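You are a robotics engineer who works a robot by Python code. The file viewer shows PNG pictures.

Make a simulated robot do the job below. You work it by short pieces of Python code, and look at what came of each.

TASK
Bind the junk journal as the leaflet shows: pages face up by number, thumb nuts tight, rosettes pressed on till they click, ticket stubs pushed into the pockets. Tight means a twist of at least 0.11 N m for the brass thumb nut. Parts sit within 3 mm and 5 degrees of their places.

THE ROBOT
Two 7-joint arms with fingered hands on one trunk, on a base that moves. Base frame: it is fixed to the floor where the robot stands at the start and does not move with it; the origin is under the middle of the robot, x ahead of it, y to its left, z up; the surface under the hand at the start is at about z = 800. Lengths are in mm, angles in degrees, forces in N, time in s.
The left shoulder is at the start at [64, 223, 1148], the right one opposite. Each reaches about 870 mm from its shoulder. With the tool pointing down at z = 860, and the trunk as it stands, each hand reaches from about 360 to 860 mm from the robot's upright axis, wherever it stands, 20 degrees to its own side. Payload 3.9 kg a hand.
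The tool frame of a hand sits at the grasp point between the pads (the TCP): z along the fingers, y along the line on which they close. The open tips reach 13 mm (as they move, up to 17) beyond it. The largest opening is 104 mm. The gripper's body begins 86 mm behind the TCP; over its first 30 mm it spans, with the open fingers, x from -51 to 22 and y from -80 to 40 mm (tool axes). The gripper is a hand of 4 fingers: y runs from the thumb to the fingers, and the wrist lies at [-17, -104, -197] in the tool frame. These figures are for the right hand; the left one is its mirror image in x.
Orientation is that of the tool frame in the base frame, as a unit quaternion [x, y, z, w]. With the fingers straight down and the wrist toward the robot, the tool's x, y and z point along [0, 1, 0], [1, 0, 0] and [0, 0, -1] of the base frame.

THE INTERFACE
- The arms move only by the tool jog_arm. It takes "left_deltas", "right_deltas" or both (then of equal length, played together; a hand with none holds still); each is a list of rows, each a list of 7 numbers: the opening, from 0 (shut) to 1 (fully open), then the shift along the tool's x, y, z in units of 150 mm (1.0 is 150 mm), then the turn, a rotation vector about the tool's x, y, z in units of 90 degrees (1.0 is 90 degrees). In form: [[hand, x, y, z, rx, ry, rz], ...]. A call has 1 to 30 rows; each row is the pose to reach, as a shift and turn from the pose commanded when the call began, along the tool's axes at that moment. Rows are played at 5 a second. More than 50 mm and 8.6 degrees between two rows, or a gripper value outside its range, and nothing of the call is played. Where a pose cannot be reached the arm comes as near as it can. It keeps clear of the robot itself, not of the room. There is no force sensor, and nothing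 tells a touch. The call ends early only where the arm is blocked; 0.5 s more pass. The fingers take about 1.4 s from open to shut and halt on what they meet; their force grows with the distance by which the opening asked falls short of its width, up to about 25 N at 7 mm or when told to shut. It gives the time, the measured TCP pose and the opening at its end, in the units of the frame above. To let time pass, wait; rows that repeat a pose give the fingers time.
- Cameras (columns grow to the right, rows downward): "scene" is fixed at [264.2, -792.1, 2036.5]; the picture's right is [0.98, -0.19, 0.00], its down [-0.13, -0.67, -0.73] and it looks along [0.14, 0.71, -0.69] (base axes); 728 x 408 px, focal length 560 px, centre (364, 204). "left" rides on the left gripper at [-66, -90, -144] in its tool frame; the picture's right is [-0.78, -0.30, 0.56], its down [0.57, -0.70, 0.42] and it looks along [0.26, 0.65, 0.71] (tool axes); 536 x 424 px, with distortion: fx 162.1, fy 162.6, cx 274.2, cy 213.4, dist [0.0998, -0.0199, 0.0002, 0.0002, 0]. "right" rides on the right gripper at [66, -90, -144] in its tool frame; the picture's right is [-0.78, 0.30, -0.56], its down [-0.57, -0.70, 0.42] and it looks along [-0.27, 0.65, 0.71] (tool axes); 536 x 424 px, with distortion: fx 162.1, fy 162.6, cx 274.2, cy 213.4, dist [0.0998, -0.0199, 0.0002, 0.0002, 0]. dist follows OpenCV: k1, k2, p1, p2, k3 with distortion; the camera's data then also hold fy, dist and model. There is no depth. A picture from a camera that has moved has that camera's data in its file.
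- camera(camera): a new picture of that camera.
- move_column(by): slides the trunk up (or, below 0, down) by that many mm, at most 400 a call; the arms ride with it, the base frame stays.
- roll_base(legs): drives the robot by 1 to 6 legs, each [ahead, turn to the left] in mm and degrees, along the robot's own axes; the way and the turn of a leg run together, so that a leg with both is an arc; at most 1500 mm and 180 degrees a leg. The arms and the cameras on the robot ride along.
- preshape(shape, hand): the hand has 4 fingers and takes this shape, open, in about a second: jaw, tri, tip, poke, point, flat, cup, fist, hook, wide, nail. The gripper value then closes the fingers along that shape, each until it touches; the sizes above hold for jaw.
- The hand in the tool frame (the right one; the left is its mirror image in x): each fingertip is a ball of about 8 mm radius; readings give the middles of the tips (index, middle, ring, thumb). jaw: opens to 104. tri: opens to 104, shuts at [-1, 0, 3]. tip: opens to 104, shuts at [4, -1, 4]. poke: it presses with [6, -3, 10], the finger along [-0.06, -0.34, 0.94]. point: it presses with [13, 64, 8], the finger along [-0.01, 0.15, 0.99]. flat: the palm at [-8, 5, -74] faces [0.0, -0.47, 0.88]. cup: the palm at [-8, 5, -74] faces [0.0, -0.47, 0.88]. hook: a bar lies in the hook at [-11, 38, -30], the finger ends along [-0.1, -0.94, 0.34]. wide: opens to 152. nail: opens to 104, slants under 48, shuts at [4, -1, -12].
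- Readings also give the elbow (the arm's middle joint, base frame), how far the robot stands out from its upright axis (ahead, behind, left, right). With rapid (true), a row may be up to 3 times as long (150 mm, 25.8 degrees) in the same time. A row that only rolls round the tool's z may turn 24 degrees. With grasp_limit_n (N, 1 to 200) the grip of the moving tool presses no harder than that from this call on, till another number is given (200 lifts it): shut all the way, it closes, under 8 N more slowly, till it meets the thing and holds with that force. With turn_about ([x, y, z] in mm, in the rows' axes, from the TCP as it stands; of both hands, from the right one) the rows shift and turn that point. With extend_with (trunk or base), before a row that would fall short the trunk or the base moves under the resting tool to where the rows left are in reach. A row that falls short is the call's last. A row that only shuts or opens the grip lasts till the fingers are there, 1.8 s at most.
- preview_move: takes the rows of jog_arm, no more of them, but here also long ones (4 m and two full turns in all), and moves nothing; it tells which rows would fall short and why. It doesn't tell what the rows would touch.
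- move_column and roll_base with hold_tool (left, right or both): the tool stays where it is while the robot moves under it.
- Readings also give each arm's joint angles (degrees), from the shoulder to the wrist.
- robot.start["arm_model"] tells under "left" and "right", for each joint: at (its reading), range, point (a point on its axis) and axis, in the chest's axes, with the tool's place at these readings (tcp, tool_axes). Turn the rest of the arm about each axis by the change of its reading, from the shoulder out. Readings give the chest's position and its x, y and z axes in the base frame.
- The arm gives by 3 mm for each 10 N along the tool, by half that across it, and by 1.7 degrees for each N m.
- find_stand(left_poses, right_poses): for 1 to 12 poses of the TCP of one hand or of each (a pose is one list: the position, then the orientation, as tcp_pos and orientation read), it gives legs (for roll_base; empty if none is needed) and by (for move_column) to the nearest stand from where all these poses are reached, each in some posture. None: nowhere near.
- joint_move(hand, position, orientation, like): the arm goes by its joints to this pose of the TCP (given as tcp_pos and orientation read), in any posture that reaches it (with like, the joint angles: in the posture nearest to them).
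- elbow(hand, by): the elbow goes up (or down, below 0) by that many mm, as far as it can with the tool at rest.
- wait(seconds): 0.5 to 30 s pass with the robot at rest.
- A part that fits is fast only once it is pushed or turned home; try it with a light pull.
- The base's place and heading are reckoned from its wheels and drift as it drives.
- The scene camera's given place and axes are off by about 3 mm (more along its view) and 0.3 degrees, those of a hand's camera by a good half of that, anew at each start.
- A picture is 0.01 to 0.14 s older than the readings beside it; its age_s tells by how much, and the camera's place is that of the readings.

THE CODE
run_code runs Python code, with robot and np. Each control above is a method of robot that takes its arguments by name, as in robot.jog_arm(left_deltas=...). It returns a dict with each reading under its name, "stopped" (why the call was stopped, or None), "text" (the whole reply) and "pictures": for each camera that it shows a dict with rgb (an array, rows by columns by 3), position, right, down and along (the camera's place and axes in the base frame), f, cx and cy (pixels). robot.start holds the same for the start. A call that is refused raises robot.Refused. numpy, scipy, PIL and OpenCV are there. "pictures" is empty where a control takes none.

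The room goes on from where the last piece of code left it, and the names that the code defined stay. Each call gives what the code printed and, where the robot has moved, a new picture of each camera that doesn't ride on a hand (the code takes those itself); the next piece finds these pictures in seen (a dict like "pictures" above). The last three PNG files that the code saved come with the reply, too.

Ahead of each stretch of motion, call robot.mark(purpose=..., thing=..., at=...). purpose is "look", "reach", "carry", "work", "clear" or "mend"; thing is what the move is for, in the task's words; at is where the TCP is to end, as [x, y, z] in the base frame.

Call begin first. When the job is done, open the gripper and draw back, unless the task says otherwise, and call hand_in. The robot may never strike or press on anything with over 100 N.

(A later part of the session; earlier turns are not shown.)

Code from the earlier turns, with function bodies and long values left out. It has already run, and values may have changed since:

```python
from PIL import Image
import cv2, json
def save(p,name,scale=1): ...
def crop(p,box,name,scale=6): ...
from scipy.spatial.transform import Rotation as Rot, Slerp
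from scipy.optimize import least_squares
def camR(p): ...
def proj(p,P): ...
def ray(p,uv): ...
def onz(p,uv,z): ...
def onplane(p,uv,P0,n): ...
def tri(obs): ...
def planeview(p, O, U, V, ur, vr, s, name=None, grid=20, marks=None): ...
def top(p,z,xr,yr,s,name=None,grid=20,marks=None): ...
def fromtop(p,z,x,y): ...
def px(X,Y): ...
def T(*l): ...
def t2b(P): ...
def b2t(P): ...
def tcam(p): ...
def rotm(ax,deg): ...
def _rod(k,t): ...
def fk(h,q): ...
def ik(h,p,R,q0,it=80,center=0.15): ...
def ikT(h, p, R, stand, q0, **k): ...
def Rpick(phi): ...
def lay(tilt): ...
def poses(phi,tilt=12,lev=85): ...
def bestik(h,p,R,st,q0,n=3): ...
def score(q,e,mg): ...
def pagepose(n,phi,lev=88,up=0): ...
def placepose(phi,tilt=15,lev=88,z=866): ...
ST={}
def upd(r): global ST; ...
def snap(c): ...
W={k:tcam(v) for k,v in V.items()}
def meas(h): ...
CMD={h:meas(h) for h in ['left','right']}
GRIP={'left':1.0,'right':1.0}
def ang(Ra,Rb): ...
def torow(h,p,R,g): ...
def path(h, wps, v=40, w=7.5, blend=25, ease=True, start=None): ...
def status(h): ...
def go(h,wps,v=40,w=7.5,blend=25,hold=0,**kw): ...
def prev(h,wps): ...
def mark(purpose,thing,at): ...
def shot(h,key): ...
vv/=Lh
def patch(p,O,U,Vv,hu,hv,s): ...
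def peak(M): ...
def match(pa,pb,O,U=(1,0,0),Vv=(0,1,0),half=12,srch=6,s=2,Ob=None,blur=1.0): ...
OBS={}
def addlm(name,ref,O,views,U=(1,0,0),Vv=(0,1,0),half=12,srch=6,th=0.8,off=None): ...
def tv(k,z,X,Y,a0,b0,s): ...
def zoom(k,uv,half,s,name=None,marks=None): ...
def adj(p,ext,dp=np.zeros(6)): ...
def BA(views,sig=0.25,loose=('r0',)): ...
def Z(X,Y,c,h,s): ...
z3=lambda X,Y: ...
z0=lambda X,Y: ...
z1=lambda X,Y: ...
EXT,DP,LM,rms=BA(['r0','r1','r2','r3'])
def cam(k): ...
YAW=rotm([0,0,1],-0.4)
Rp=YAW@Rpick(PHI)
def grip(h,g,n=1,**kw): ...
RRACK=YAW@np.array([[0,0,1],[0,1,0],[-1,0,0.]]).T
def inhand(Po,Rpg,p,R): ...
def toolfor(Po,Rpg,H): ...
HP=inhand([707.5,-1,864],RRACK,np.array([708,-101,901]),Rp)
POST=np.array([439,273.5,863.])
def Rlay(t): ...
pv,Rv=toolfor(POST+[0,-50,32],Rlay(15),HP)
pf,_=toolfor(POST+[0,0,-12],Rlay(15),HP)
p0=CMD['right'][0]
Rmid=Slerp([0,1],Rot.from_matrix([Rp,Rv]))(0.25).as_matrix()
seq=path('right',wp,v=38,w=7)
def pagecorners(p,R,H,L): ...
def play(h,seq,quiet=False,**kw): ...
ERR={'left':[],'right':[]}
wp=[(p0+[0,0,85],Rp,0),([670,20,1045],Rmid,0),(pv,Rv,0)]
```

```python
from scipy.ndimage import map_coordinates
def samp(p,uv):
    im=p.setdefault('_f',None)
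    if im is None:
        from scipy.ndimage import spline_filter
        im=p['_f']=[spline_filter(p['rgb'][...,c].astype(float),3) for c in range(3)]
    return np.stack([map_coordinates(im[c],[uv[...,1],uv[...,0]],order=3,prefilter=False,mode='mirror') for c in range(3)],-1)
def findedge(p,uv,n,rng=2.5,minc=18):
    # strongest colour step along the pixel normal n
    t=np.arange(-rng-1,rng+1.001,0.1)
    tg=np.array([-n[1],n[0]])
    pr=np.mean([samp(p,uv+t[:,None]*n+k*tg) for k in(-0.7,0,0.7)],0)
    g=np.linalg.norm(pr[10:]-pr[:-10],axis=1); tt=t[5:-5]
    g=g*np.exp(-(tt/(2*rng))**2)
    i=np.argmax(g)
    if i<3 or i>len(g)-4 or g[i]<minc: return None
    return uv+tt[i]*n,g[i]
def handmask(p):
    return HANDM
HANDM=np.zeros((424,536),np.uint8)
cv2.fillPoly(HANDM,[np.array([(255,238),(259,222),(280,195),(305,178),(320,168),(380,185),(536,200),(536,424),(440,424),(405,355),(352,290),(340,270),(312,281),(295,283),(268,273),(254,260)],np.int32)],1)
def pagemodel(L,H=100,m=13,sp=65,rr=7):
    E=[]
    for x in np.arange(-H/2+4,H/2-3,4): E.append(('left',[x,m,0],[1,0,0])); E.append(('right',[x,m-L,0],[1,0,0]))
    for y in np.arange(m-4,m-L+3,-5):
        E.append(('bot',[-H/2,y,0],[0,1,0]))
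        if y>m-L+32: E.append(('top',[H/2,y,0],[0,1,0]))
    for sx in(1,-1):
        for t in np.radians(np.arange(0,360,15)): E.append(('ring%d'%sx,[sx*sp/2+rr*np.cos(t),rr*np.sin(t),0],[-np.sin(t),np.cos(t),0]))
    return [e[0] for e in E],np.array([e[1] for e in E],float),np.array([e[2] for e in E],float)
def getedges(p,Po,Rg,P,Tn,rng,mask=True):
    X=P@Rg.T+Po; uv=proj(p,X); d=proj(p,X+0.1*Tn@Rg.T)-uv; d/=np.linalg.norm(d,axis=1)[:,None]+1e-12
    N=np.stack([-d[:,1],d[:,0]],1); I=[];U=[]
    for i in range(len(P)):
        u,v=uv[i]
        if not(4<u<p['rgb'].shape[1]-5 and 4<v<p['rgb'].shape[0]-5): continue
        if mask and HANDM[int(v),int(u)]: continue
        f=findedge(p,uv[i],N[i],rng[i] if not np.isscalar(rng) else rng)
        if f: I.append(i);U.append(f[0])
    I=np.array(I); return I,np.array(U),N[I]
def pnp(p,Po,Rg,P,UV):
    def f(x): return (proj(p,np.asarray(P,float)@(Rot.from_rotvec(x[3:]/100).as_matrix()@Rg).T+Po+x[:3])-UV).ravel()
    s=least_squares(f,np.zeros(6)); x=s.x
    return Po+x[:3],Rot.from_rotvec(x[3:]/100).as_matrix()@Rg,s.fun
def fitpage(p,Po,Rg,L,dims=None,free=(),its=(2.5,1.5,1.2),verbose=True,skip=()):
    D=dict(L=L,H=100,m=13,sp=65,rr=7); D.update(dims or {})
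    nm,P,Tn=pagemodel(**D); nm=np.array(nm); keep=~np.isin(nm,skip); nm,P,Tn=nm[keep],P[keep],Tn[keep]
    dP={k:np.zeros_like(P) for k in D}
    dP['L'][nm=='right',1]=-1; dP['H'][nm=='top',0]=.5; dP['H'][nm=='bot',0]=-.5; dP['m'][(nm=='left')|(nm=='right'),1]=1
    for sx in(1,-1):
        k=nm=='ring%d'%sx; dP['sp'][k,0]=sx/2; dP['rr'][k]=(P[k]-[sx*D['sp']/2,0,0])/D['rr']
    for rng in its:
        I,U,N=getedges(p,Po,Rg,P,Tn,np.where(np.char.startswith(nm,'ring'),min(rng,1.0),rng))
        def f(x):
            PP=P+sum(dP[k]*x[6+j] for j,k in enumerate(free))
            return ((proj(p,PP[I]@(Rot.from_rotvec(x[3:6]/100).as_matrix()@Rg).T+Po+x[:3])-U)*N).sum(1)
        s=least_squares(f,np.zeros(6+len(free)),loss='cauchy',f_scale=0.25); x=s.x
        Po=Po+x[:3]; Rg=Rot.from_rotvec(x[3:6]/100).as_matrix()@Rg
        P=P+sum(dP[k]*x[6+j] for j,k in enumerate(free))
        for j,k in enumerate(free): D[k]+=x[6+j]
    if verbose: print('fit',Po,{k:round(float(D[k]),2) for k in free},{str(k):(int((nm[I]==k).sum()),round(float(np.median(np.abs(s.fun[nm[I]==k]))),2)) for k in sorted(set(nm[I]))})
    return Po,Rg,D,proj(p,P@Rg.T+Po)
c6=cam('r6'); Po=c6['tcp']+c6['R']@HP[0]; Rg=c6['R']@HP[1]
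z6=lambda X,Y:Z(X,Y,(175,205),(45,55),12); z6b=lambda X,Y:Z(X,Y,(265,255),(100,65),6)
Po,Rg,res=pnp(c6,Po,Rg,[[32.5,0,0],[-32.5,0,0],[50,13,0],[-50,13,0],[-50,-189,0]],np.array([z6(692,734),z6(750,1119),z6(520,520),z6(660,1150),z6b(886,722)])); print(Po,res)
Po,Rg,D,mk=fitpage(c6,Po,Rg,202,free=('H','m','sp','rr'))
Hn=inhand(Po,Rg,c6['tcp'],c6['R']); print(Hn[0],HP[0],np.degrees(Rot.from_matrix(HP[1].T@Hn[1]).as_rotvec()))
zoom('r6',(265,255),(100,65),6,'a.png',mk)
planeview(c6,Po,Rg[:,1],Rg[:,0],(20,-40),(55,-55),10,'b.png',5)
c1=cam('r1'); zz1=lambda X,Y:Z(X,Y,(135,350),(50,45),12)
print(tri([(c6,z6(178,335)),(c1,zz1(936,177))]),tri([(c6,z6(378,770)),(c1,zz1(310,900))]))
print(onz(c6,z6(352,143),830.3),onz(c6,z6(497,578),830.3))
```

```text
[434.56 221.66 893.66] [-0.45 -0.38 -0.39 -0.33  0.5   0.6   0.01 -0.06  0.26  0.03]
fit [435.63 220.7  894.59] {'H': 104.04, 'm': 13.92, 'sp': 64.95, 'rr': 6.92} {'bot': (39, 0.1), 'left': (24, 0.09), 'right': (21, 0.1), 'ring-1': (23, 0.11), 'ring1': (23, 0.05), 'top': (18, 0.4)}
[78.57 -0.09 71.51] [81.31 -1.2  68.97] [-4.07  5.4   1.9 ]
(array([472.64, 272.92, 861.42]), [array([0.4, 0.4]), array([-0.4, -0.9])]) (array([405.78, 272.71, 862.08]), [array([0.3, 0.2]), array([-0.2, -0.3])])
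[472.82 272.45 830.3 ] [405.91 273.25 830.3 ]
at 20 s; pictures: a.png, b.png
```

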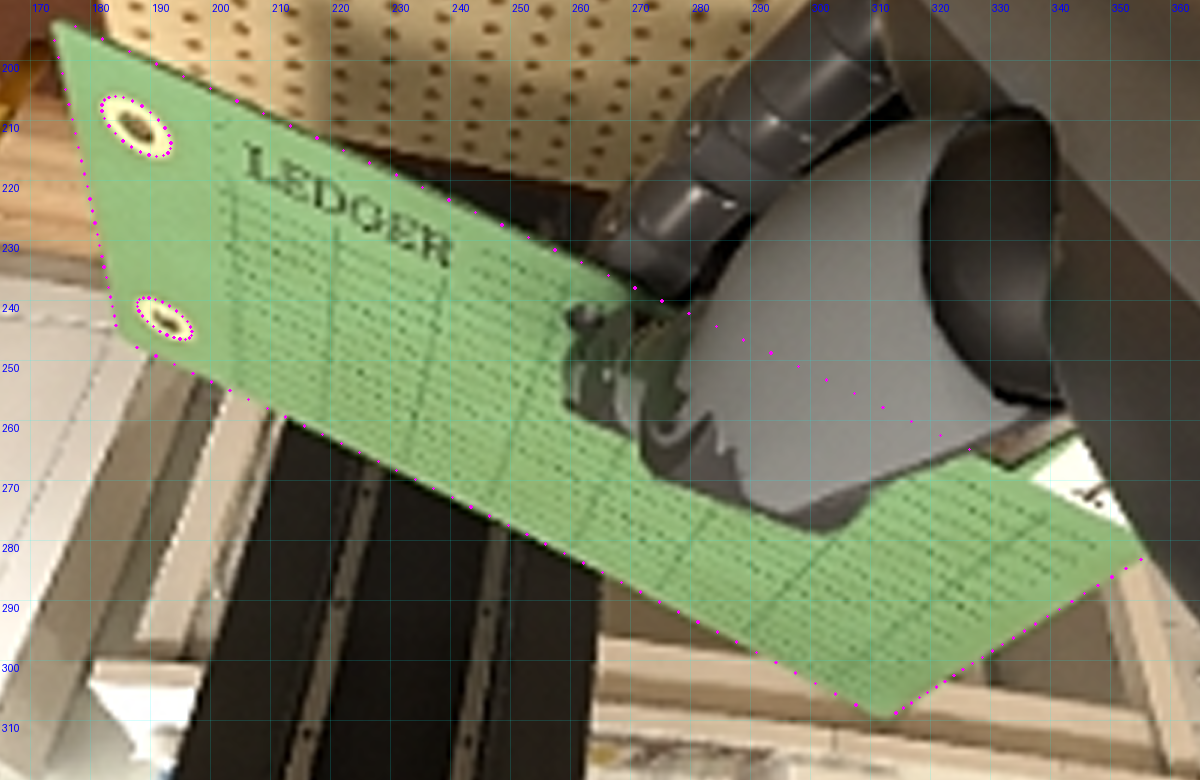

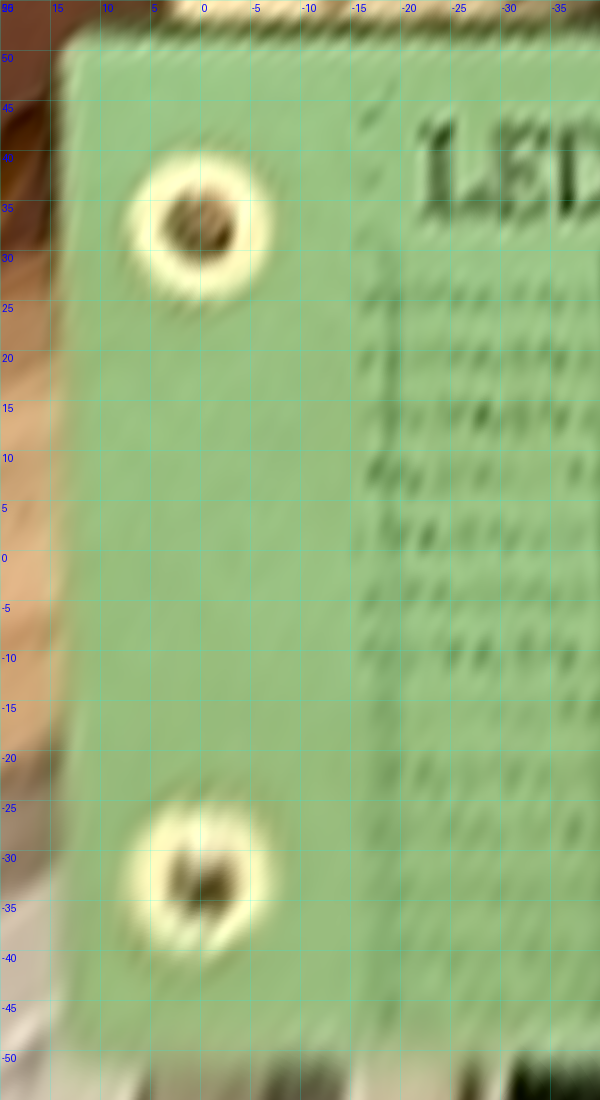

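```python
def blob(p,O,half=4.0,s=4,dark=True,U=(1,0,0),Vv=(0,1,0),it=2):
    O=np.array(O,float)
    for k in range(it):
        A,ok=patch(p,O,U,Vv,half,half,s)
        if not ok: return None
        g=A.mean(2); n=g.shape[0]; yy,xx=(np.mgrid[:n,:n]-(n-1)/2)/s; rr=np.hypot(xx,yy)
        bg=np.median(g[(rr>half*0.8)&(rr<=half)]); w=(bg-g) if dark else (g-bg)
        if w.max()<12: return None
        w=np.clip(w-0.3*w[rr<half*.9].max(),0,None)*(rr<half*.95)
        O=O+(w*xx).sum()/w.sum()*np.array(U)+(w*yy).sum()/w.sum()*np.array(Vv)
    return O
for n in [n for n in OBS if n.startswith('dot')]: del OBS[n]
c1=cam('r1'); G={}
for i in range(14):
    for j in range(9):
        O=blob(c1,onz(c1,proj(W['r1'],[477.8-j*9.72,250.3-i*11.68,840]),830.3))
        if O is None: continue
        G[i,j]=O; o=OBS['dot%d_%d'%(i,j)]={'r1':proj(c1,O)}
        for k in ['r2','r6']:
            c=cam(k); uv=proj(c,O)
            if k=='r6' and (i>4 or uv[1]>190+(uv[0]-174)*0.45): continue
            B=blob(c,O)
            if B is not None and np.linalg.norm(B-O)<2.5: o[k]=proj(c,B)
for n in list(LM):
    if n.startswith('lf'):
        for k in ['r4']:
            m=match(cam('r3'),cam(k),LM[n],U=(0,-1,0),Vv=vv,half=22,srch=5)
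            if m and m[1]>0.85 and not HANDM[int(m[0][1]),int(m[0][0])]: OBS[n][k]=m[0]
for n,ks in [('stud1',['r4']),('stud2',['r4','r6']),('ch1',['r6']),('ch2',['r4','r6']),('nut2',['r4'])]:
    for k in ks:
        m=match(cam('r3'),cam(k),LM[n],half=6,srch=4)
        print(n,k,m)
        if m and m[1]>0.6: OBS[n][k]=m[0]
OBS['rosL']={}
for k in ['r1','r2','r6']:
    B=blob(cam(k),[534,314,825],half=11,dark=False,it=4); print(k,B); OBS['rosL'][k]=proj(cam(k),B)
EXT,DP,LM,rms=BA(['r0','r1','r2','r3','r4','r6'],sig=0.2); print(EXT,DP,rms)
for n in LM:
    if not n.startswith(('dot','lf')): print(n,LM[n])
D=np.array([LM[n] for n in LM if n.startswith('dot')]); print(len(D),D.mean(0),D[:,2].std())
print(np.linalg.lstsq(np.c_[D[:,:2]-D[:,:2].mean(0),np.ones(len(D))],D[:,2],rcond=None)[0]*[100,100,1])
c6=cam('r6');c1=cam('r1')
top(c6,862,(395,485),(255,290),12,'a.png',5); top(c1,862,(395,485),(255,290),12,'b.png',5)
planeview(c6,[472.6,272.7,0],np.array([0.47,0.88,0]),[0,0,1],(-15,15),(872,822),16,'c.png',5)
```

```text
stud1 r4 (array([ 76.96, 234.01]), np.float32(0.9731593))
stud2 r4 (array([ 39.3 , 264.05]), np.float32(0.9877278))
stud2 r6 None
ch1 r6 (array([332.94,  83.25]), np.float32(0.8887047))
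ch2 r4 (array([ 77.37, 321.72]), np.float32(0.9213761))
ch2 r6 None
nut2 r4 (array([ 21.51, 177.83]), np.float32(0.98109156))
r1 [535.19 313.91 825.  ]
r2 [535.42 313.09 825.  ]
r6 [537.91 312.92 825.  ]
[ 0.62 -0.01  1.52 -0.1   0.21 -0.1 ] {'r0': array([ 3.49,  1.33,  0.39,  0.03, -0.01, -0.35]), 'r1': array([-0.1 , -0.19,  0.32,  0.02, -0.04, -0.03]), 'r2': array([ 0.21, -0.49, -0.24, -0.02, -0.  ,  0.01]), 'r3': array([ 0.36,  0.25,  0.25, -0.08, -0.01,  0.05]), 'r4': array([-0.33,  0.07, -0.44,  0.03,  0.03, -0.03]), 'r6': array([-0.19,  0.34, -0.19,  0.01,  0.  , -0.02])} 0.34535710218418847
rosL [537.   313.09 823.42]
nut1 [613.06 311.48 822.65]
nut2 [705.62 223.33 822.94]
stud1 [667.88 110.5  825.79]
stud2 [631.15 107.8  825.18]
ch1 [597.05 107.65 821.93]
ch2 [601.94  41.82 816.04]
g_h1 [715.04  -1.13 896.04]
g_h2 [710.67  -1.32 831.78]
g_tl [716.22  12.35 913.02]
g_tr [ 715.57 -190.52  914.31]
t_tr [ 648.03 -178.1   916.2 ]
t_br [ 648.22 -177.9   814.28]
t_bl [649.59   3.34 812.38]
t_tl [650.     3.6  912.95]
t_h1 [649.91 -10.18 896.24]
t_h2 [649.73  -9.9  830.85]
66 [454.68 192.05 829.49] 0.1402404512425498
[  0.4   -0.01 829.49]
at 20 s; pictures: a.png, b.png, c.png
```

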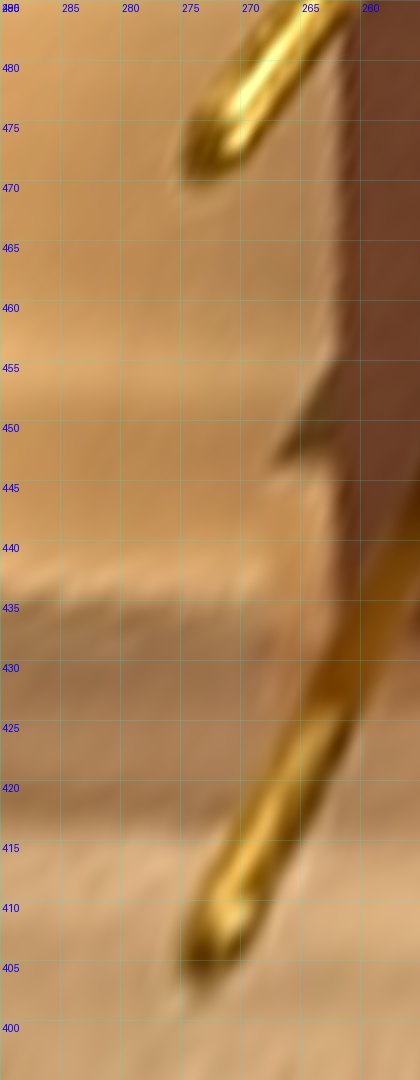

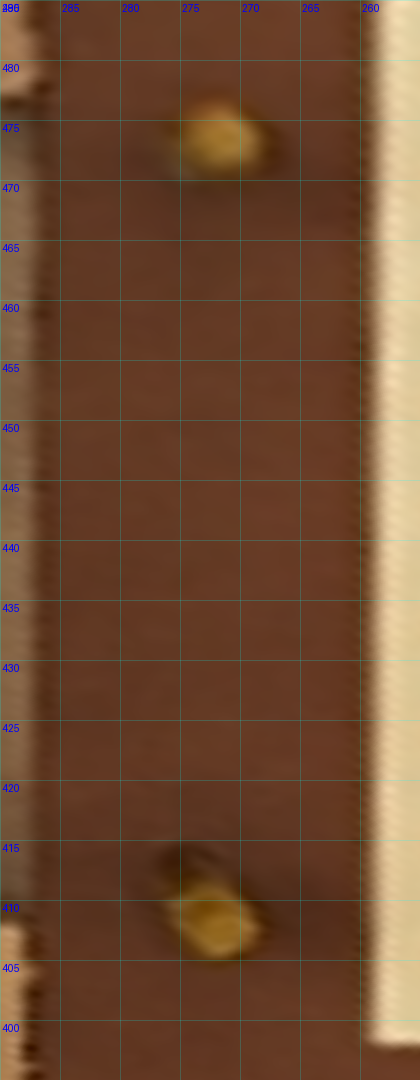

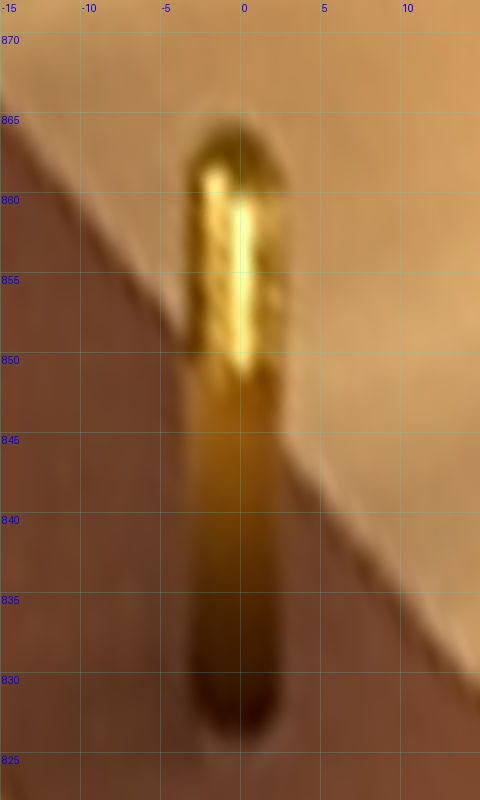

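```python
def pagemodel2(D):
    E=[]
    for x in np.arange(-46,47,4): E.append(('left',[x,D['m'],0],[1,0,0])); E.append(('right',[x,-D['r'],0],[1,0,0]))
    for y in np.arange(9,-D['r']+3,-4):
        E.append(('bot',[-D['hb'],y,0],[0,1,0]))
        if y>-D['r']+32: E.append(('top',[D['ht'],y,0],[0,1,0]))
    for sx in(1,-1):
        for t in np.radians(np.arange(0,360,12)):
            rr=D['r1'] if sx==1 else D['r2']
            E.append(('ring%d'%sx,[sx*D['sp']/2+rr*np.cos(t),rr*np.sin(t),0],[-np.sin(t),np.cos(t),0]))
    return np.array([e[0] for e in E]),np.array([e[1] for e in E],float),np.array([e[2] for e in E],float)
def fit2(p,Po,Rg,D,sd,pinch=None,its=(2.0,1.2,1.0),verbose=True,skip=(),mask=True):
    # sd: prior sigma of each free dimension; pinch=(y of face at the TCP in the tool frame, sigma)
    D0=dict(D); D=dict(D); free=list(sd)
    nm,P0_,Tn=pagemodel2(D); keep=~np.isin(nm,skip); nm,P0_,Tn=nm[keep],P0_[keep],Tn[keep]
    dP={k:np.zeros_like(P0_) for k in D}
    dP['r'][nm=='right',1]=-1; dP['ht'][nm=='top',0]=1; dP['hb'][nm=='bot',0]=-1; dP['m'][nm=='left',1]=1
    for sx,kk in((1,'r1'),(-1,'r2')):
        k=nm=='ring%d'%sx; dP['sp'][k,0]=sx/2; dP[kk][k]=(P0_[k]-[sx*D['sp']/2,0,0])/D[kk]
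    x=np.zeros(6+len(free)); Pa,Ra=Po,Rg
    def model(x): return Pa+x[:3],Rot.from_rotvec(x[3:6]/100).as_matrix()@Ra,P0_+sum(dP[k]*x[6+j] for j,k in enumerate(free))
    def py(Po,Rg):
        n=Rg[:,2]; q=p['tcp']+p['R']@np.array([0,0,3.]); return ((Po-q)@n)/(p['R'][:,1]@n)
    for rng in its:
        Po,Rg,P=model(x)
        I,U,N=getedges(p,Po,Rg,P,Tn,np.where(np.char.startswith(nm,'ring'),min(rng,1.0),rng),mask)
        def f(x):
            Po,Rg,P=model(x)
            e=((proj(p,P[I]@Rg.T+Po)-U)*N).sum(1)/0.15; e=np.sign(e)*np.sqrt(2*np.log1p(e*e/2))*0.6
            r=[e,x[6:]/np.array([sd[k] for k in free])]
            if pinch: r.append([(py(Po,Rg)-pinch[0])/pinch[1]])
            return np.concatenate(r)
        s=least_squares(f,x); x=s.x
    Po,Rg,P=model(x); C=np.linalg.inv(s.jac.T@s.jac)
    for j,k in enumerate(free): D[k]=D0[k]+x[6+j]
    res=((proj(p,P[I]@Rg.T+Po)-U)*N).sum(1)
    if verbose: print('fit',Po,'sd',np.sqrt(np.diag(C))[:3],'rot',np.degrees(Rot.from_matrix(Rg).as_rotvec()),'pinch y %.2f'%py(Po,Rg),{k:round(float(D[k]),1) for k in free},{str(k):(int((nm[I]==k).sum()),round(float(np.median(np.abs(res[nm[I]==k]))),2)) for k in sorted(set(nm[I]))})
    return Po,Rg,D,proj(p,P@Rg.T+Po)
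DG=dict(m=13.5,r=188.5,ht=51.5,hb=51.5,sp=66,r1=7,r2=7)
c6=cam('r6')
# the tool frame as this picture's adjustment has it
c6['tcp']=W['r6']['tcp']+DP['r6'][:3]
Pa,Ra=Po,Rg
for sd,pin in [(dict(m=2,r=10,ht=3,hb=3,r1=1,r2=1),None),(dict(m=2,r=.3,ht=3,hb=3,r1=1,r2=1,sp=3),None),(dict(m=1,r=1,ht=1.5,hb=2,r1=1,r2=1),(-1.8,0.7))]:
    o=fit2(c6,Pa,Ra,DG,sd,pin)
zoom('r6',(215,230),(50,45),12,'a.png',o[3])
for k in ['r4','r3']:
    c=cam(k); Rr=rotm([0,1,0],4)@RRACK
    oo=fit2(c,np.array([712.8,-1.2,864]),Rr,DG,dict(m=2,r=10,ht=3,hb=3,r1=1,r2=1),its=(2.5,1.5,1))
```

```text
fit [431.92 221.51 891.54] sd [0.88 0.3  0.52] rot [-18.78   5.44   0.61] pinch y -0.77 {'m': 14.1, 'r': 190.6, 'ht': 53.7, 'hb': 52.3, 'r1': 7.1, 'r2': 7.0} {'bot': (49, 0.1), 'left': (24, 0.09), 'right': (22, 0.05), 'ring-1': (28, 0.07), 'ring1': (29, 0.03), 'top': (23, 0.21)}
fit [434.14 220.82 892.77] sd [0.41 0.13 0.22] rot [-18.78   5.45   0.65] pinch y -1.92 {'m': 13.9, 'r': 188.5, 'ht': 51.9, 'hb': 51.8, 'r1': 7.0, 'r2': 6.9, 'sp': 65.2} {'bot': (49, 0.1), 'left': (24, 0.1), 'right': (21, 0.05), 'ring-1': (28, 0.08), 'ring1': (29, 0.02), 'top': (23, 0.29)}
fit [433.18 221.06 892.3 ] sd [0.61 0.21 0.36] rot [-18.77   5.35   0.63] pinch y -1.51 {'m': 14.0, 'r': 189.3, 'ht': 52.3, 'hb': 52.1, 'r1': 7.0, 'r2': 7.0} {'bot': (49, 0.09), 'left': (24, 0.08), 'right': (22, 0.01), 'ring-1': (28, 0.07), 'ring1': (29, 0.04), 'top': (23, 0.28)}
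fit [712.7   -1.48 863.61] sd [0.48 0.45 0.93] rot [ -0.76 -86.67  -0.84] pinch y 4.66 {'m': 14.1, 'r': 186.6, 'ht': 52.6, 'hb': 51.5, 'r1': 6.9, 'r2': 6.7} {'bot': (36, 0.14), 'left': (24, 0.09), 'right': (20, 0.06), 'ring-1': (30, 0.09), 'ring1': (30, 0.01), 'top': (22, 0.18)}
fit [713.73  -0.46 860.41] sd [0.71 0.66 1.94] rot [ -0.01 -86.78  -0.36] pinch y 12.46 {'m': 13.8, 'r': 191.3, 'ht': 52.5, 'hb': 52.0, 'r1': 6.8, 'r2': 6.6} {'bot': (45, 0.1), 'left': (24, 0.09), 'right': (24, 0.01), 'ring-1': (30, 0.09), 'ring1': (30, 0.09), 'top': (25, 0.01)}
at 20 s; pictures: a.png
```

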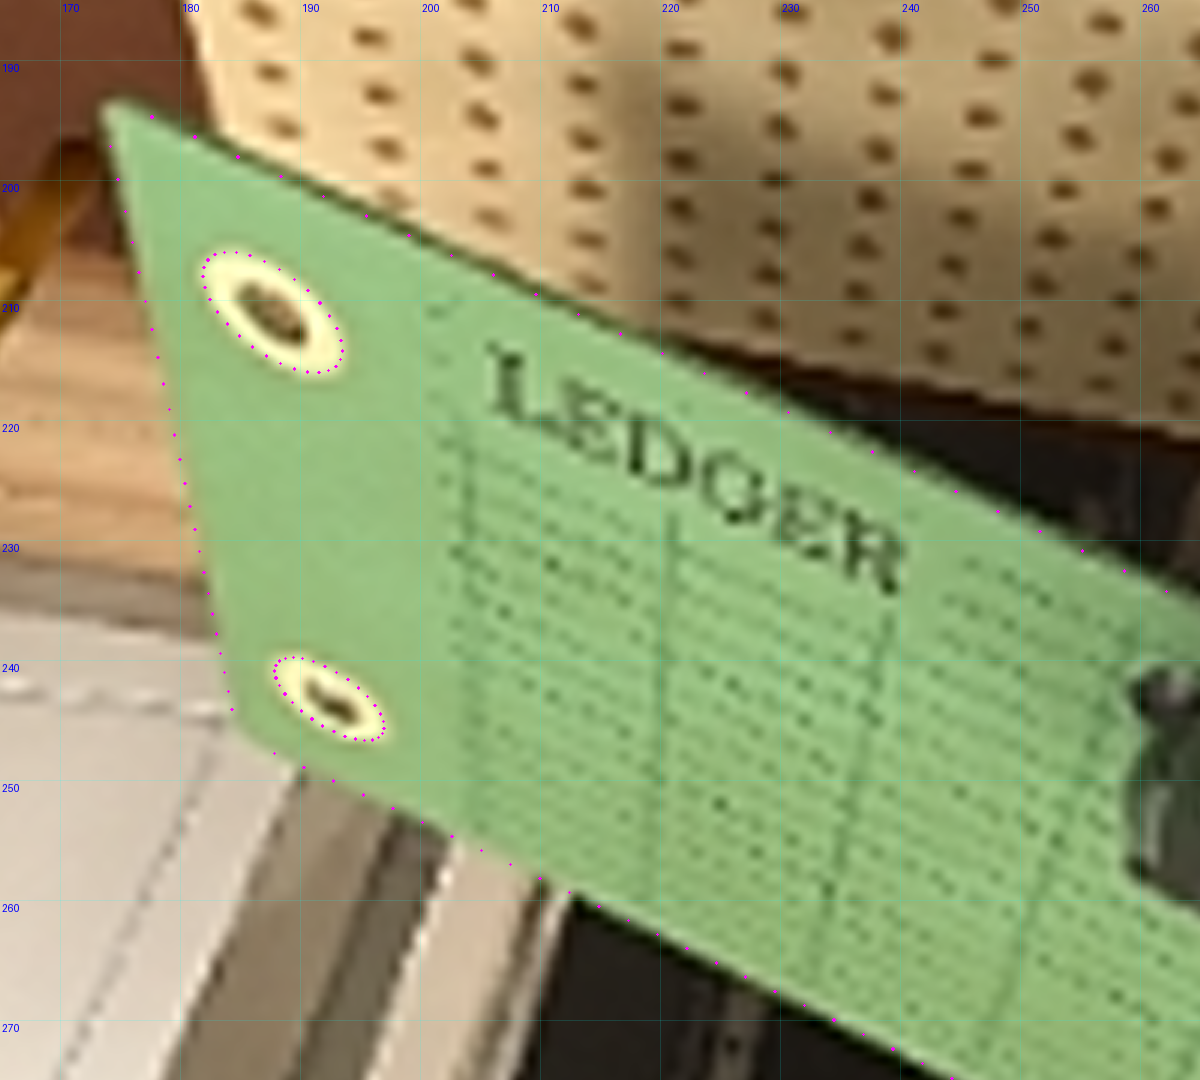

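```python
top(c6,822,(440,660),(20,430),3.2,'a.png',20)
top(cam('r2'),822,(440,660),(20,430),3.2,'b.png',20)
top(cam('r1'),822,(440,660),(20,430),3.2,'c.png',20)
```

```text
at 20 s; pictures: a.png, b.png, c.png
```

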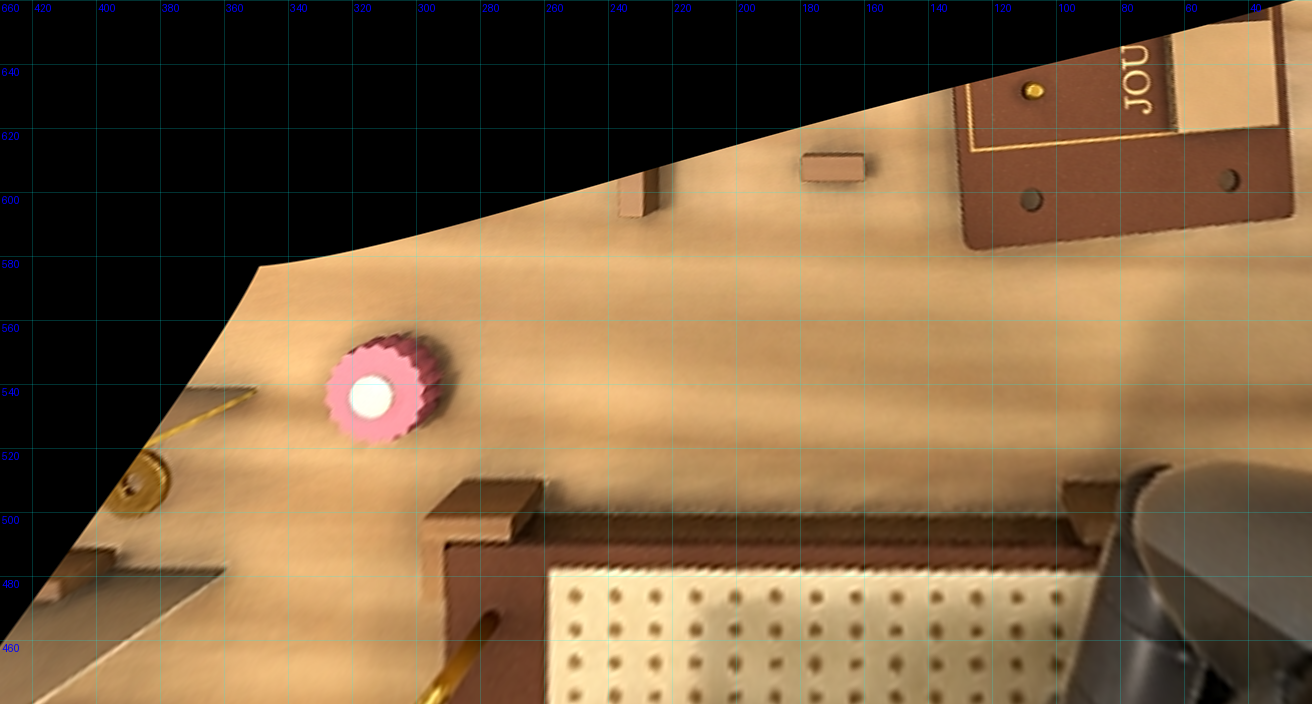

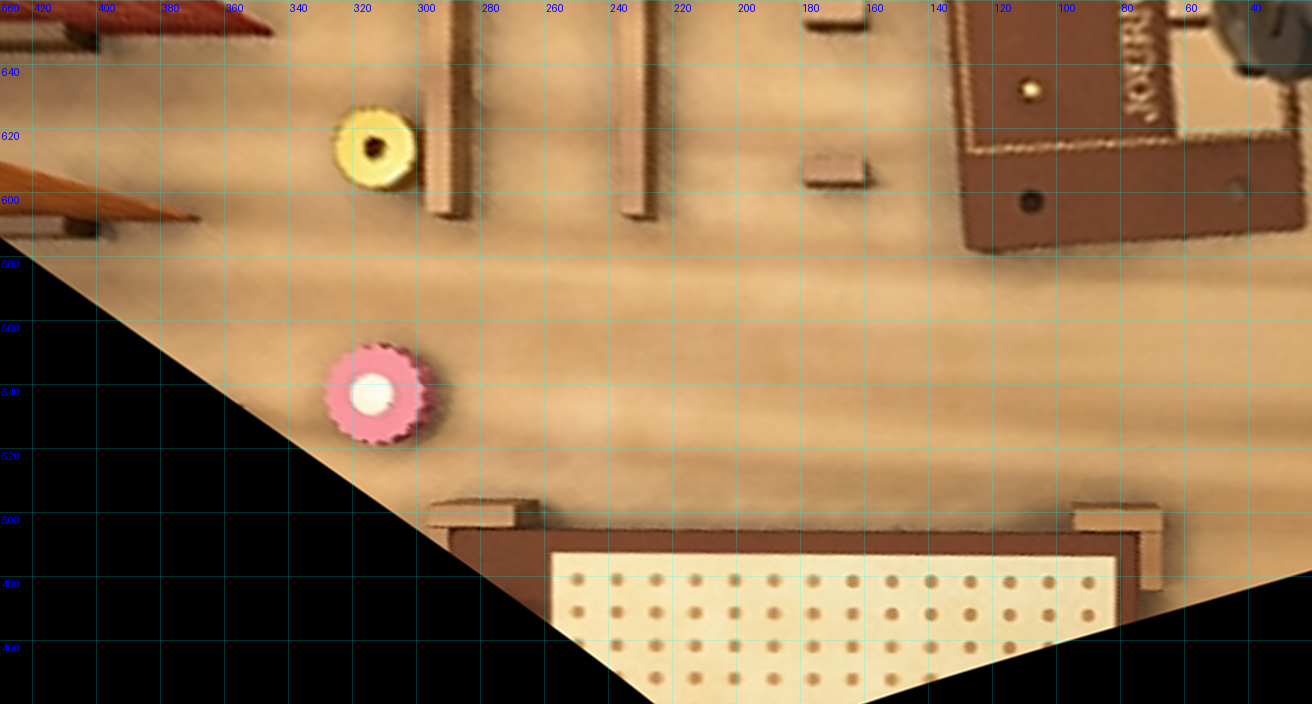

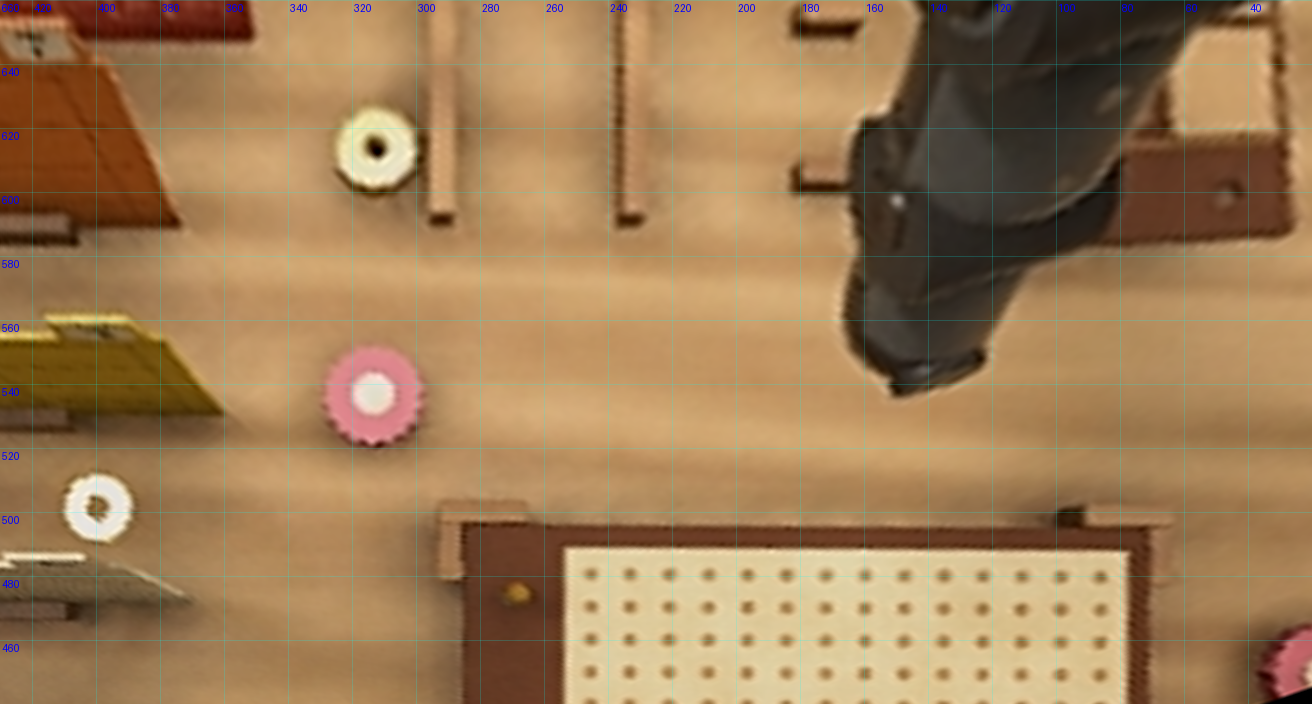

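```python
P1=np.array([473.6,272.2,862.]); P2=np.array([407.5,272.5,862.]); POST=(P1+P2)/2
yawp=np.degrees(np.arctan2(P1[1]-P2[1],P1[0]-P2[0])); print(yawp)
YP=rotm([0,0,1],yawp)
def Rlay(t): return YP@rotm([1,0,0],-t)
def rel(h,Po,Rg,Pt,Rt):
    # commanded tool pose that takes the held thing from (Po,Rg) to (Pt,Rt)
    Dm=Rt@Rg.T; p,R=CMD[h]
    return np.asarray(Pt,float)+Dm@(p-Po),Dm@R
Po,Rg=o[0],o[1]; DG=o[2]
HP=inhand(Po,Rg,c6['tcp'],c6['R'])
ph,Rh=rel('right',Po,Rg,POST+[0,0,6.5],Rlay(8)); print(ph)
go('right',[(ph+[0,-4,9],Rh,0),(ph,Rh,0)],v=20,w=5,blend=8)
shot('right','r7')
REFS=[('ros','r6',[537,313.1,823.4],10),('blk','r6',[607.5,170,821.5],14),('rail','r6',[594,233,821.5],7),('ch1','r6',LM['ch1'],7),('jig','r6',[499,272,828],7),('ep','r6',[487,256,829.5],7),('cc','r6',[584,127,823],7),('gold','r6',[614,125,823],7),('ch2','r6',LM['ch2'],7),('dots','r6',[474,240,829.5],8)]
def locate(k,refs=None,verbose=True,srch=4,th=0.8):
    c=cam(k) if k in DP else adj(W[k],EXT); dp=DP.get(k,np.zeros(6))
    for it in range(2):
        X=[];U=[];N=[]
        for n,rk,O,hf in (refs or REFS):
            m=match(cam(rk),c,O,half=hf,srch=srch,s=3,blur=0.7)
            if m and m[1]>th: X.append(O);U.append(m[0]);N.append(n)
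        X=np.array(X,float);U=np.array(U)
        def f(x):
            e=((proj(adj(W[k],EXT,x),X)-U)/0.15).ravel(); e=np.sign(e)*np.sqrt(2*np.log1p(e*e/2))
            return np.r_[e,x/np.array([.9]*3+[.08,.08,.15])]
        dp=least_squares(f,dp).x; c=adj(W[k],EXT,dp)
    DP[k]=dp; c['tcp']=W[k]['tcp']+dp[:3]+np.cross(np.radians(dp[3:]),W[k]['tcp']-W[k]['position']); c['R']=Rot.from_rotvec(np.radians(dp[3:])).as_matrix()@W[k]['R']
    if verbose: print('locate',dp,{n:tuple(np.round(e,2).tolist()) for n,e in zip(N,proj(c,X)-U)})
    return c
c=locate('r7')
SD=dict(m=.7,r=.7,ht=1.5,hb=1.5,r1=.5,r2=.5)
o=fit2(c,c['tcp']+c['R']@HP[0],c['R']@HP[1],DG,SD,(-1.6,0.7))
print('target',POST+[0,0,6.5])
def circ(P,r,n=16): return np.array([P+r*np.array([np.cos(t),np.sin(t),0]) for t in np.linspace(0,2*np.pi,n,endpoint=False)])
zoom('r7',(200,210),(50,50),11,'a.png',np.vstack([o[3],proj(c,circ(P1-[0,0,32.5],3))]))
save(W['r7'],'b.png',2)
```

```text
-0.26003957388180016
[479.92 173.46 881.51]
right tcp [479.2  173.05 880.4 ] meas-cmd [-0.72 -0.41 -1.11] rot [-0.03  0.3   0.11] gap 0.0 q [  56.   48.  -68.   76.  -63.   95. -113.] chest z 1147.8 t 20.9
locate [-0.07  1.74 -0.43 -0.01 -0.01  0.12] {'ros': (0.05, 0.08), 'rail': (-0.47, 1.24), 'jig': (-0.01, -0.14), 'ep': (0.0, 0.0), 'cc': (0.08, -0.58), 'gold': (-0.57, -0.09), 'ch2': (0.02, 0.16)}
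fit [440.72 273.4  868.02] sd [0.51 0.25 0.32] rot [-8.1   0.34 -0.23] pinch y -2.10 {'m': 13.9, 'r': 190.0, 'ht': 52.4, 'hb': 52.5, 'r1': 7.0, 'r2': 6.9} {'bot': (48, 0.02), 'left': (23, 0.01), 'right': (22, 0.02), 'ring-1': (28, 0.09), 'ring1': (27, 0.01), 'top': (23, 0.18)}
target [440.55 272.35 868.5 ]
at 21 s; pictures: scene, a.png, b.png
```

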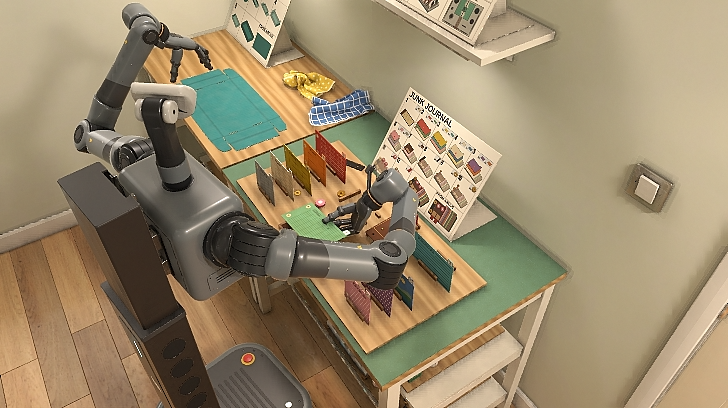

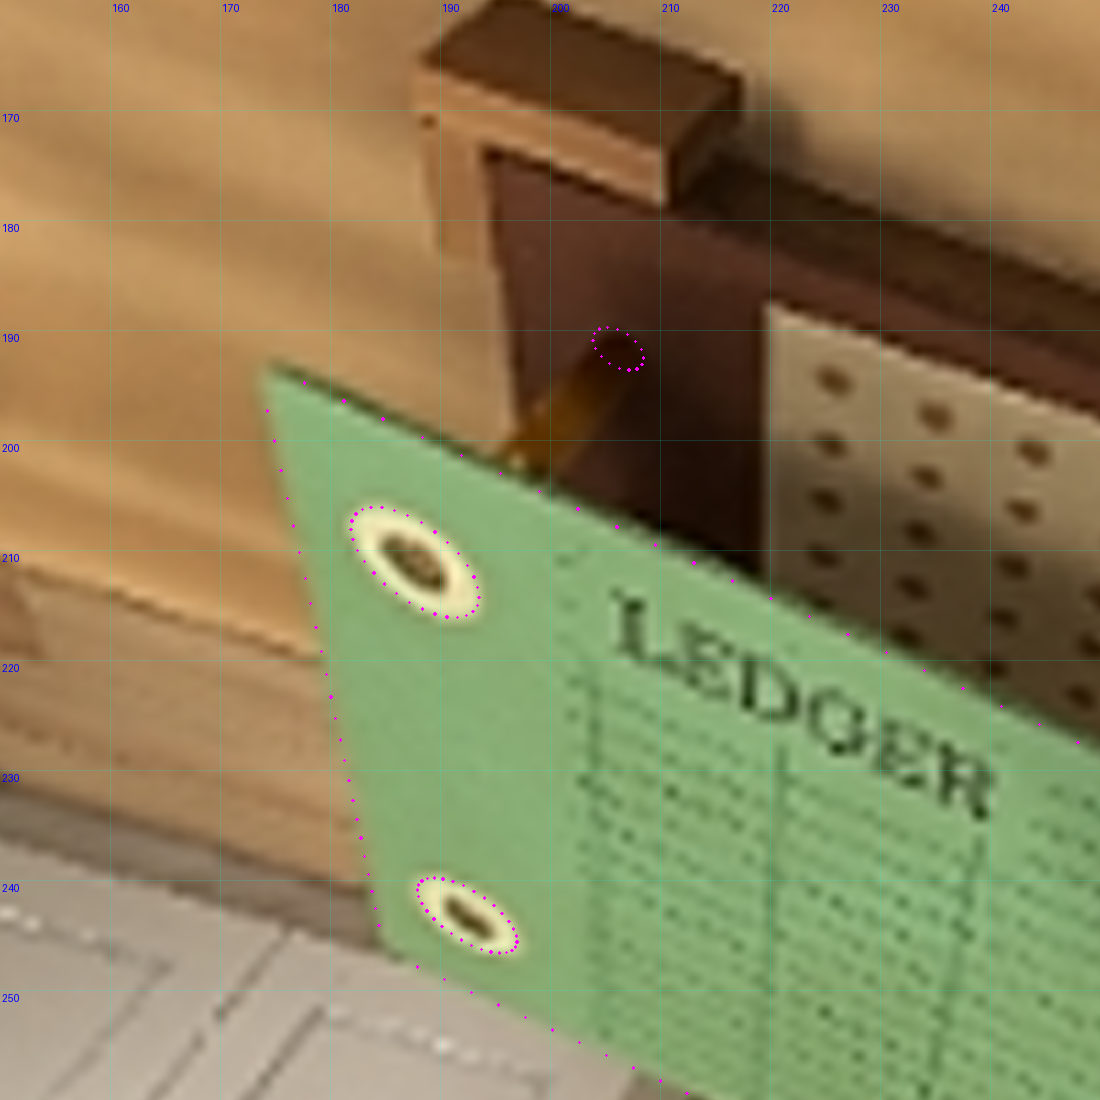

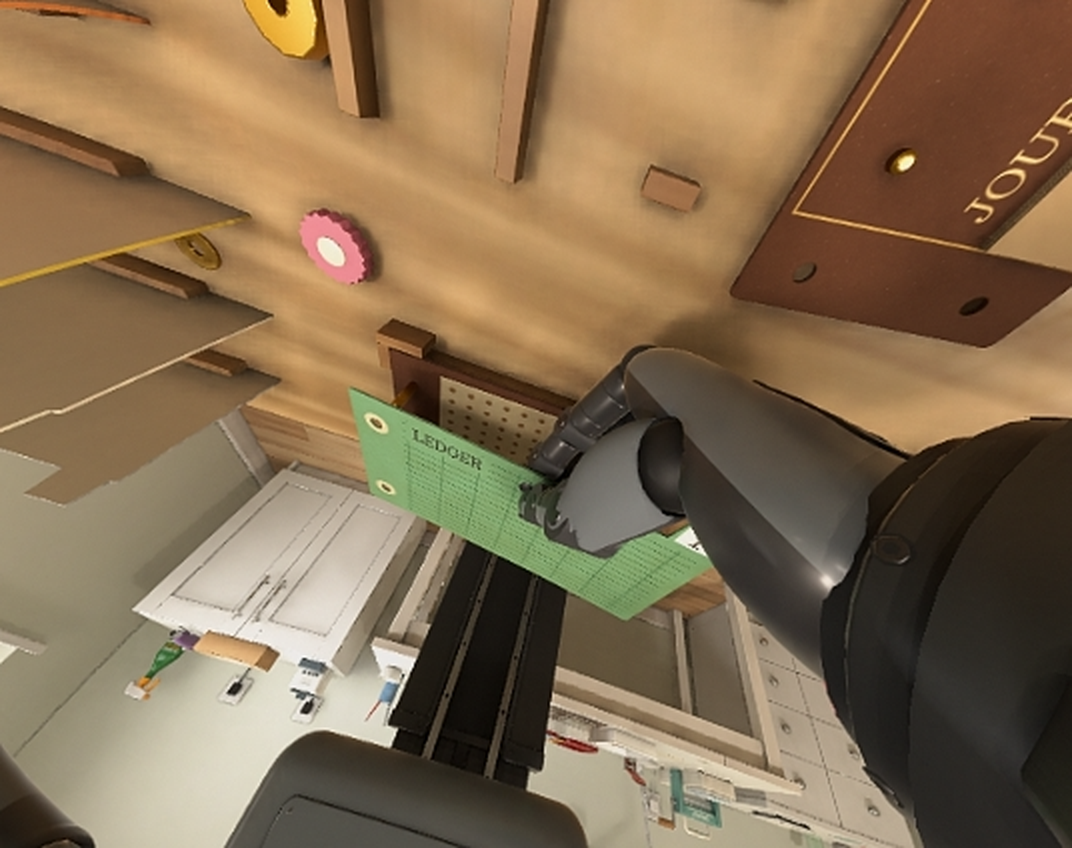

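```python
c=cam('r7'); dd=[]
for i in range(4):
    for j in range(3):
        n='dot%d_%d'%(i,j); B=blob(c,LM[n]); B6=blob(c6,LM[n])
        if B is not None and B6 is not None: print(n,(B-LM[n])[:2],(B-B6)[:2])
a=planeview(c,P1*[1,1,0],np.array([0.47,0.88,0]),[0,0,1],(-15,15),(872,822),16,None,5)
b=planeview(c6,P1*[1,1,0],np.array([0.47,0.88,0]),[0,0,1],(-15,15),(872,822),16,None,5)
def hcat(ims,name):
    I=Image.new('RGB',(sum(i.width for i in ims),max(i.height for i in ims))); x=0
    for i in ims: I.paste(i,(x,0)); x+=i.width
    I.save(name)
hcat([Image.fromarray(np.clip(np.array(a)*1.8,0,255).astype(np.uint8)),b],'a.png')
top(c,822,(440,680),(20,430),3.2,'b.png',20)
```

```text
dot0_0 [-0.22  0.16] [-0.21  0.13]
dot0_1 [-0.47  0.11] [-0.37  0.1 ]
dot0_2 [-0.32  0.03] [-0.39 -0.03]
dot1_0 [-0.33 -0.09] [-0.38 -0.08]
dot1_1 [-0.44  0.01] [-0.38 -0.01]
dot1_2 [-0.21  0.06] [-0.23  0.03]
dot2_0 [-0.3  -0.04] [-0.3  -0.03]
dot2_1 [-0.45 -0.05] [-0.52 -0.05]
dot2_2 [-0.35 -0.18] [-0.4  -0.15]
dot3_0 [-0.4   0.02] [-0.41  0.01]
dot3_1 [-0.27  0.  ] [-0.3   0.13]
dot3_2 [-0.52  0.15] [-0.64  0.23]
at 21 s; pictures: a.png, b.png
```

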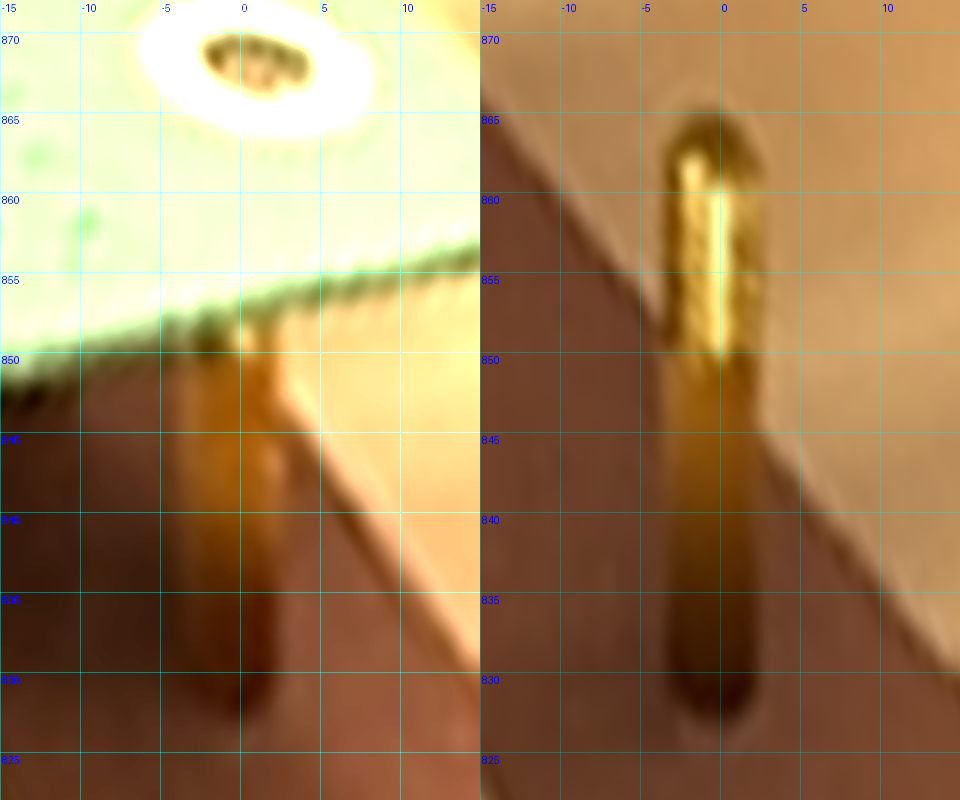

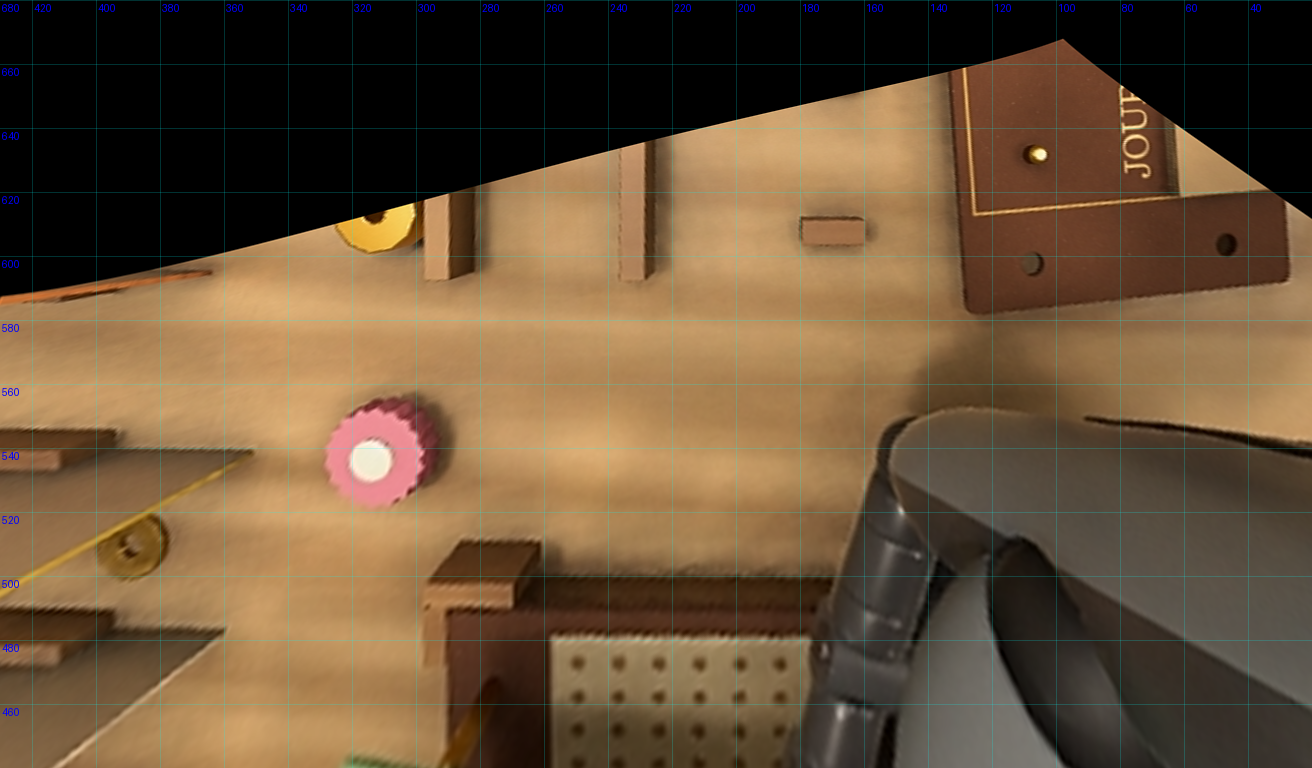

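```python
P1=np.array([473.5,271.6,863.3]); P2=np.array([407.5,271.8,863.3]); POST=(P1+P2)/2; YP=rotm([0,0,1],-0.2)
p,R=CMD['right']; d=np.array([-0.5,-1.45,0])
seq=[(p+d+[0,0,-z],R,0) for z in (0.5,1.5,3.5,6,8.5)]
play('right',seq); shot('right','r8')
REFS=[('ros','r7',[537,313.1,823.4],10),('blk','r7',[607.5,170,821.5],14),('rail','r7',[594,233,821.5],7),('rail2','r7',[594,293,821.5],7),('ch1','r7',LM['ch1'],7),('jig','r7',[499,272,828],7),('jig2','r7',[498,292,828],6),('cc','r7',[584,127,823],7),('gold','r7',[614,125,823],7),('ch2','r7',LM['ch2'],7),('wash','r7',[501,398,814],9)]
c=locate('r8')
o=fit2(c,c['tcp']+c['R']@HP[0],c['R']@HP[1],DG,SD,(-1.6,0.7))
print(inhand(o[0],o[1],c['tcp'],c['R'])[0],HP[0])
hcat([zoom('r7',(195,220),(25,35),12),zoom('r8',(195,220),(25,35),12)],'a.png')
```

```text
right tcp [478.96 171.42 872.7 ] meas-cmd [-0.46 -0.6  -0.31] rot [-0.09  0.26 -0.18] gap 0.0 q [  55.   48.  -68.   76.  -63.   94. -113.] chest z 1147.8 t 22.2
locate [-1.1   1.05  0.3   0.02  0.05  0.02] {'ros': (-0.01, 0.06), 'blk': (-0.08, 0.04), 'rail': (-0.01, -0.27), 'rail2': (0.06, 0.02), 'ch1': (0.08, 0.07), 'jig': (-0.25, -0.15), 'jig2': (0.28, 0.1), 'cc': (0.07, -0.49), 'gold': (-0.12, -0.04), 'ch2': (0.0, 0.06), 'wash': (-0.05, 0.03)}
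fit [441.47 271.79 861.48] sd [0.52 0.25 0.32] rot [-7.49  0.47 -0.67] pinch y -1.29 {'m': 13.9, 'r': 189.3, 'ht': 52.2, 'hb': 52.2, 'r1': 7.1, 'r2': 6.9} {'bot': (48, 0.08), 'left': (22, 0.08), 'right': (20, 0.01), 'ring-1': (30, 0.08), 'ring1': (30, 0.04), 'top': (23, 0.1)}
[79.06  0.99 71.2 ] [78.29  1.93 73.83]
at 22 s; pictures: scene, a.png
```

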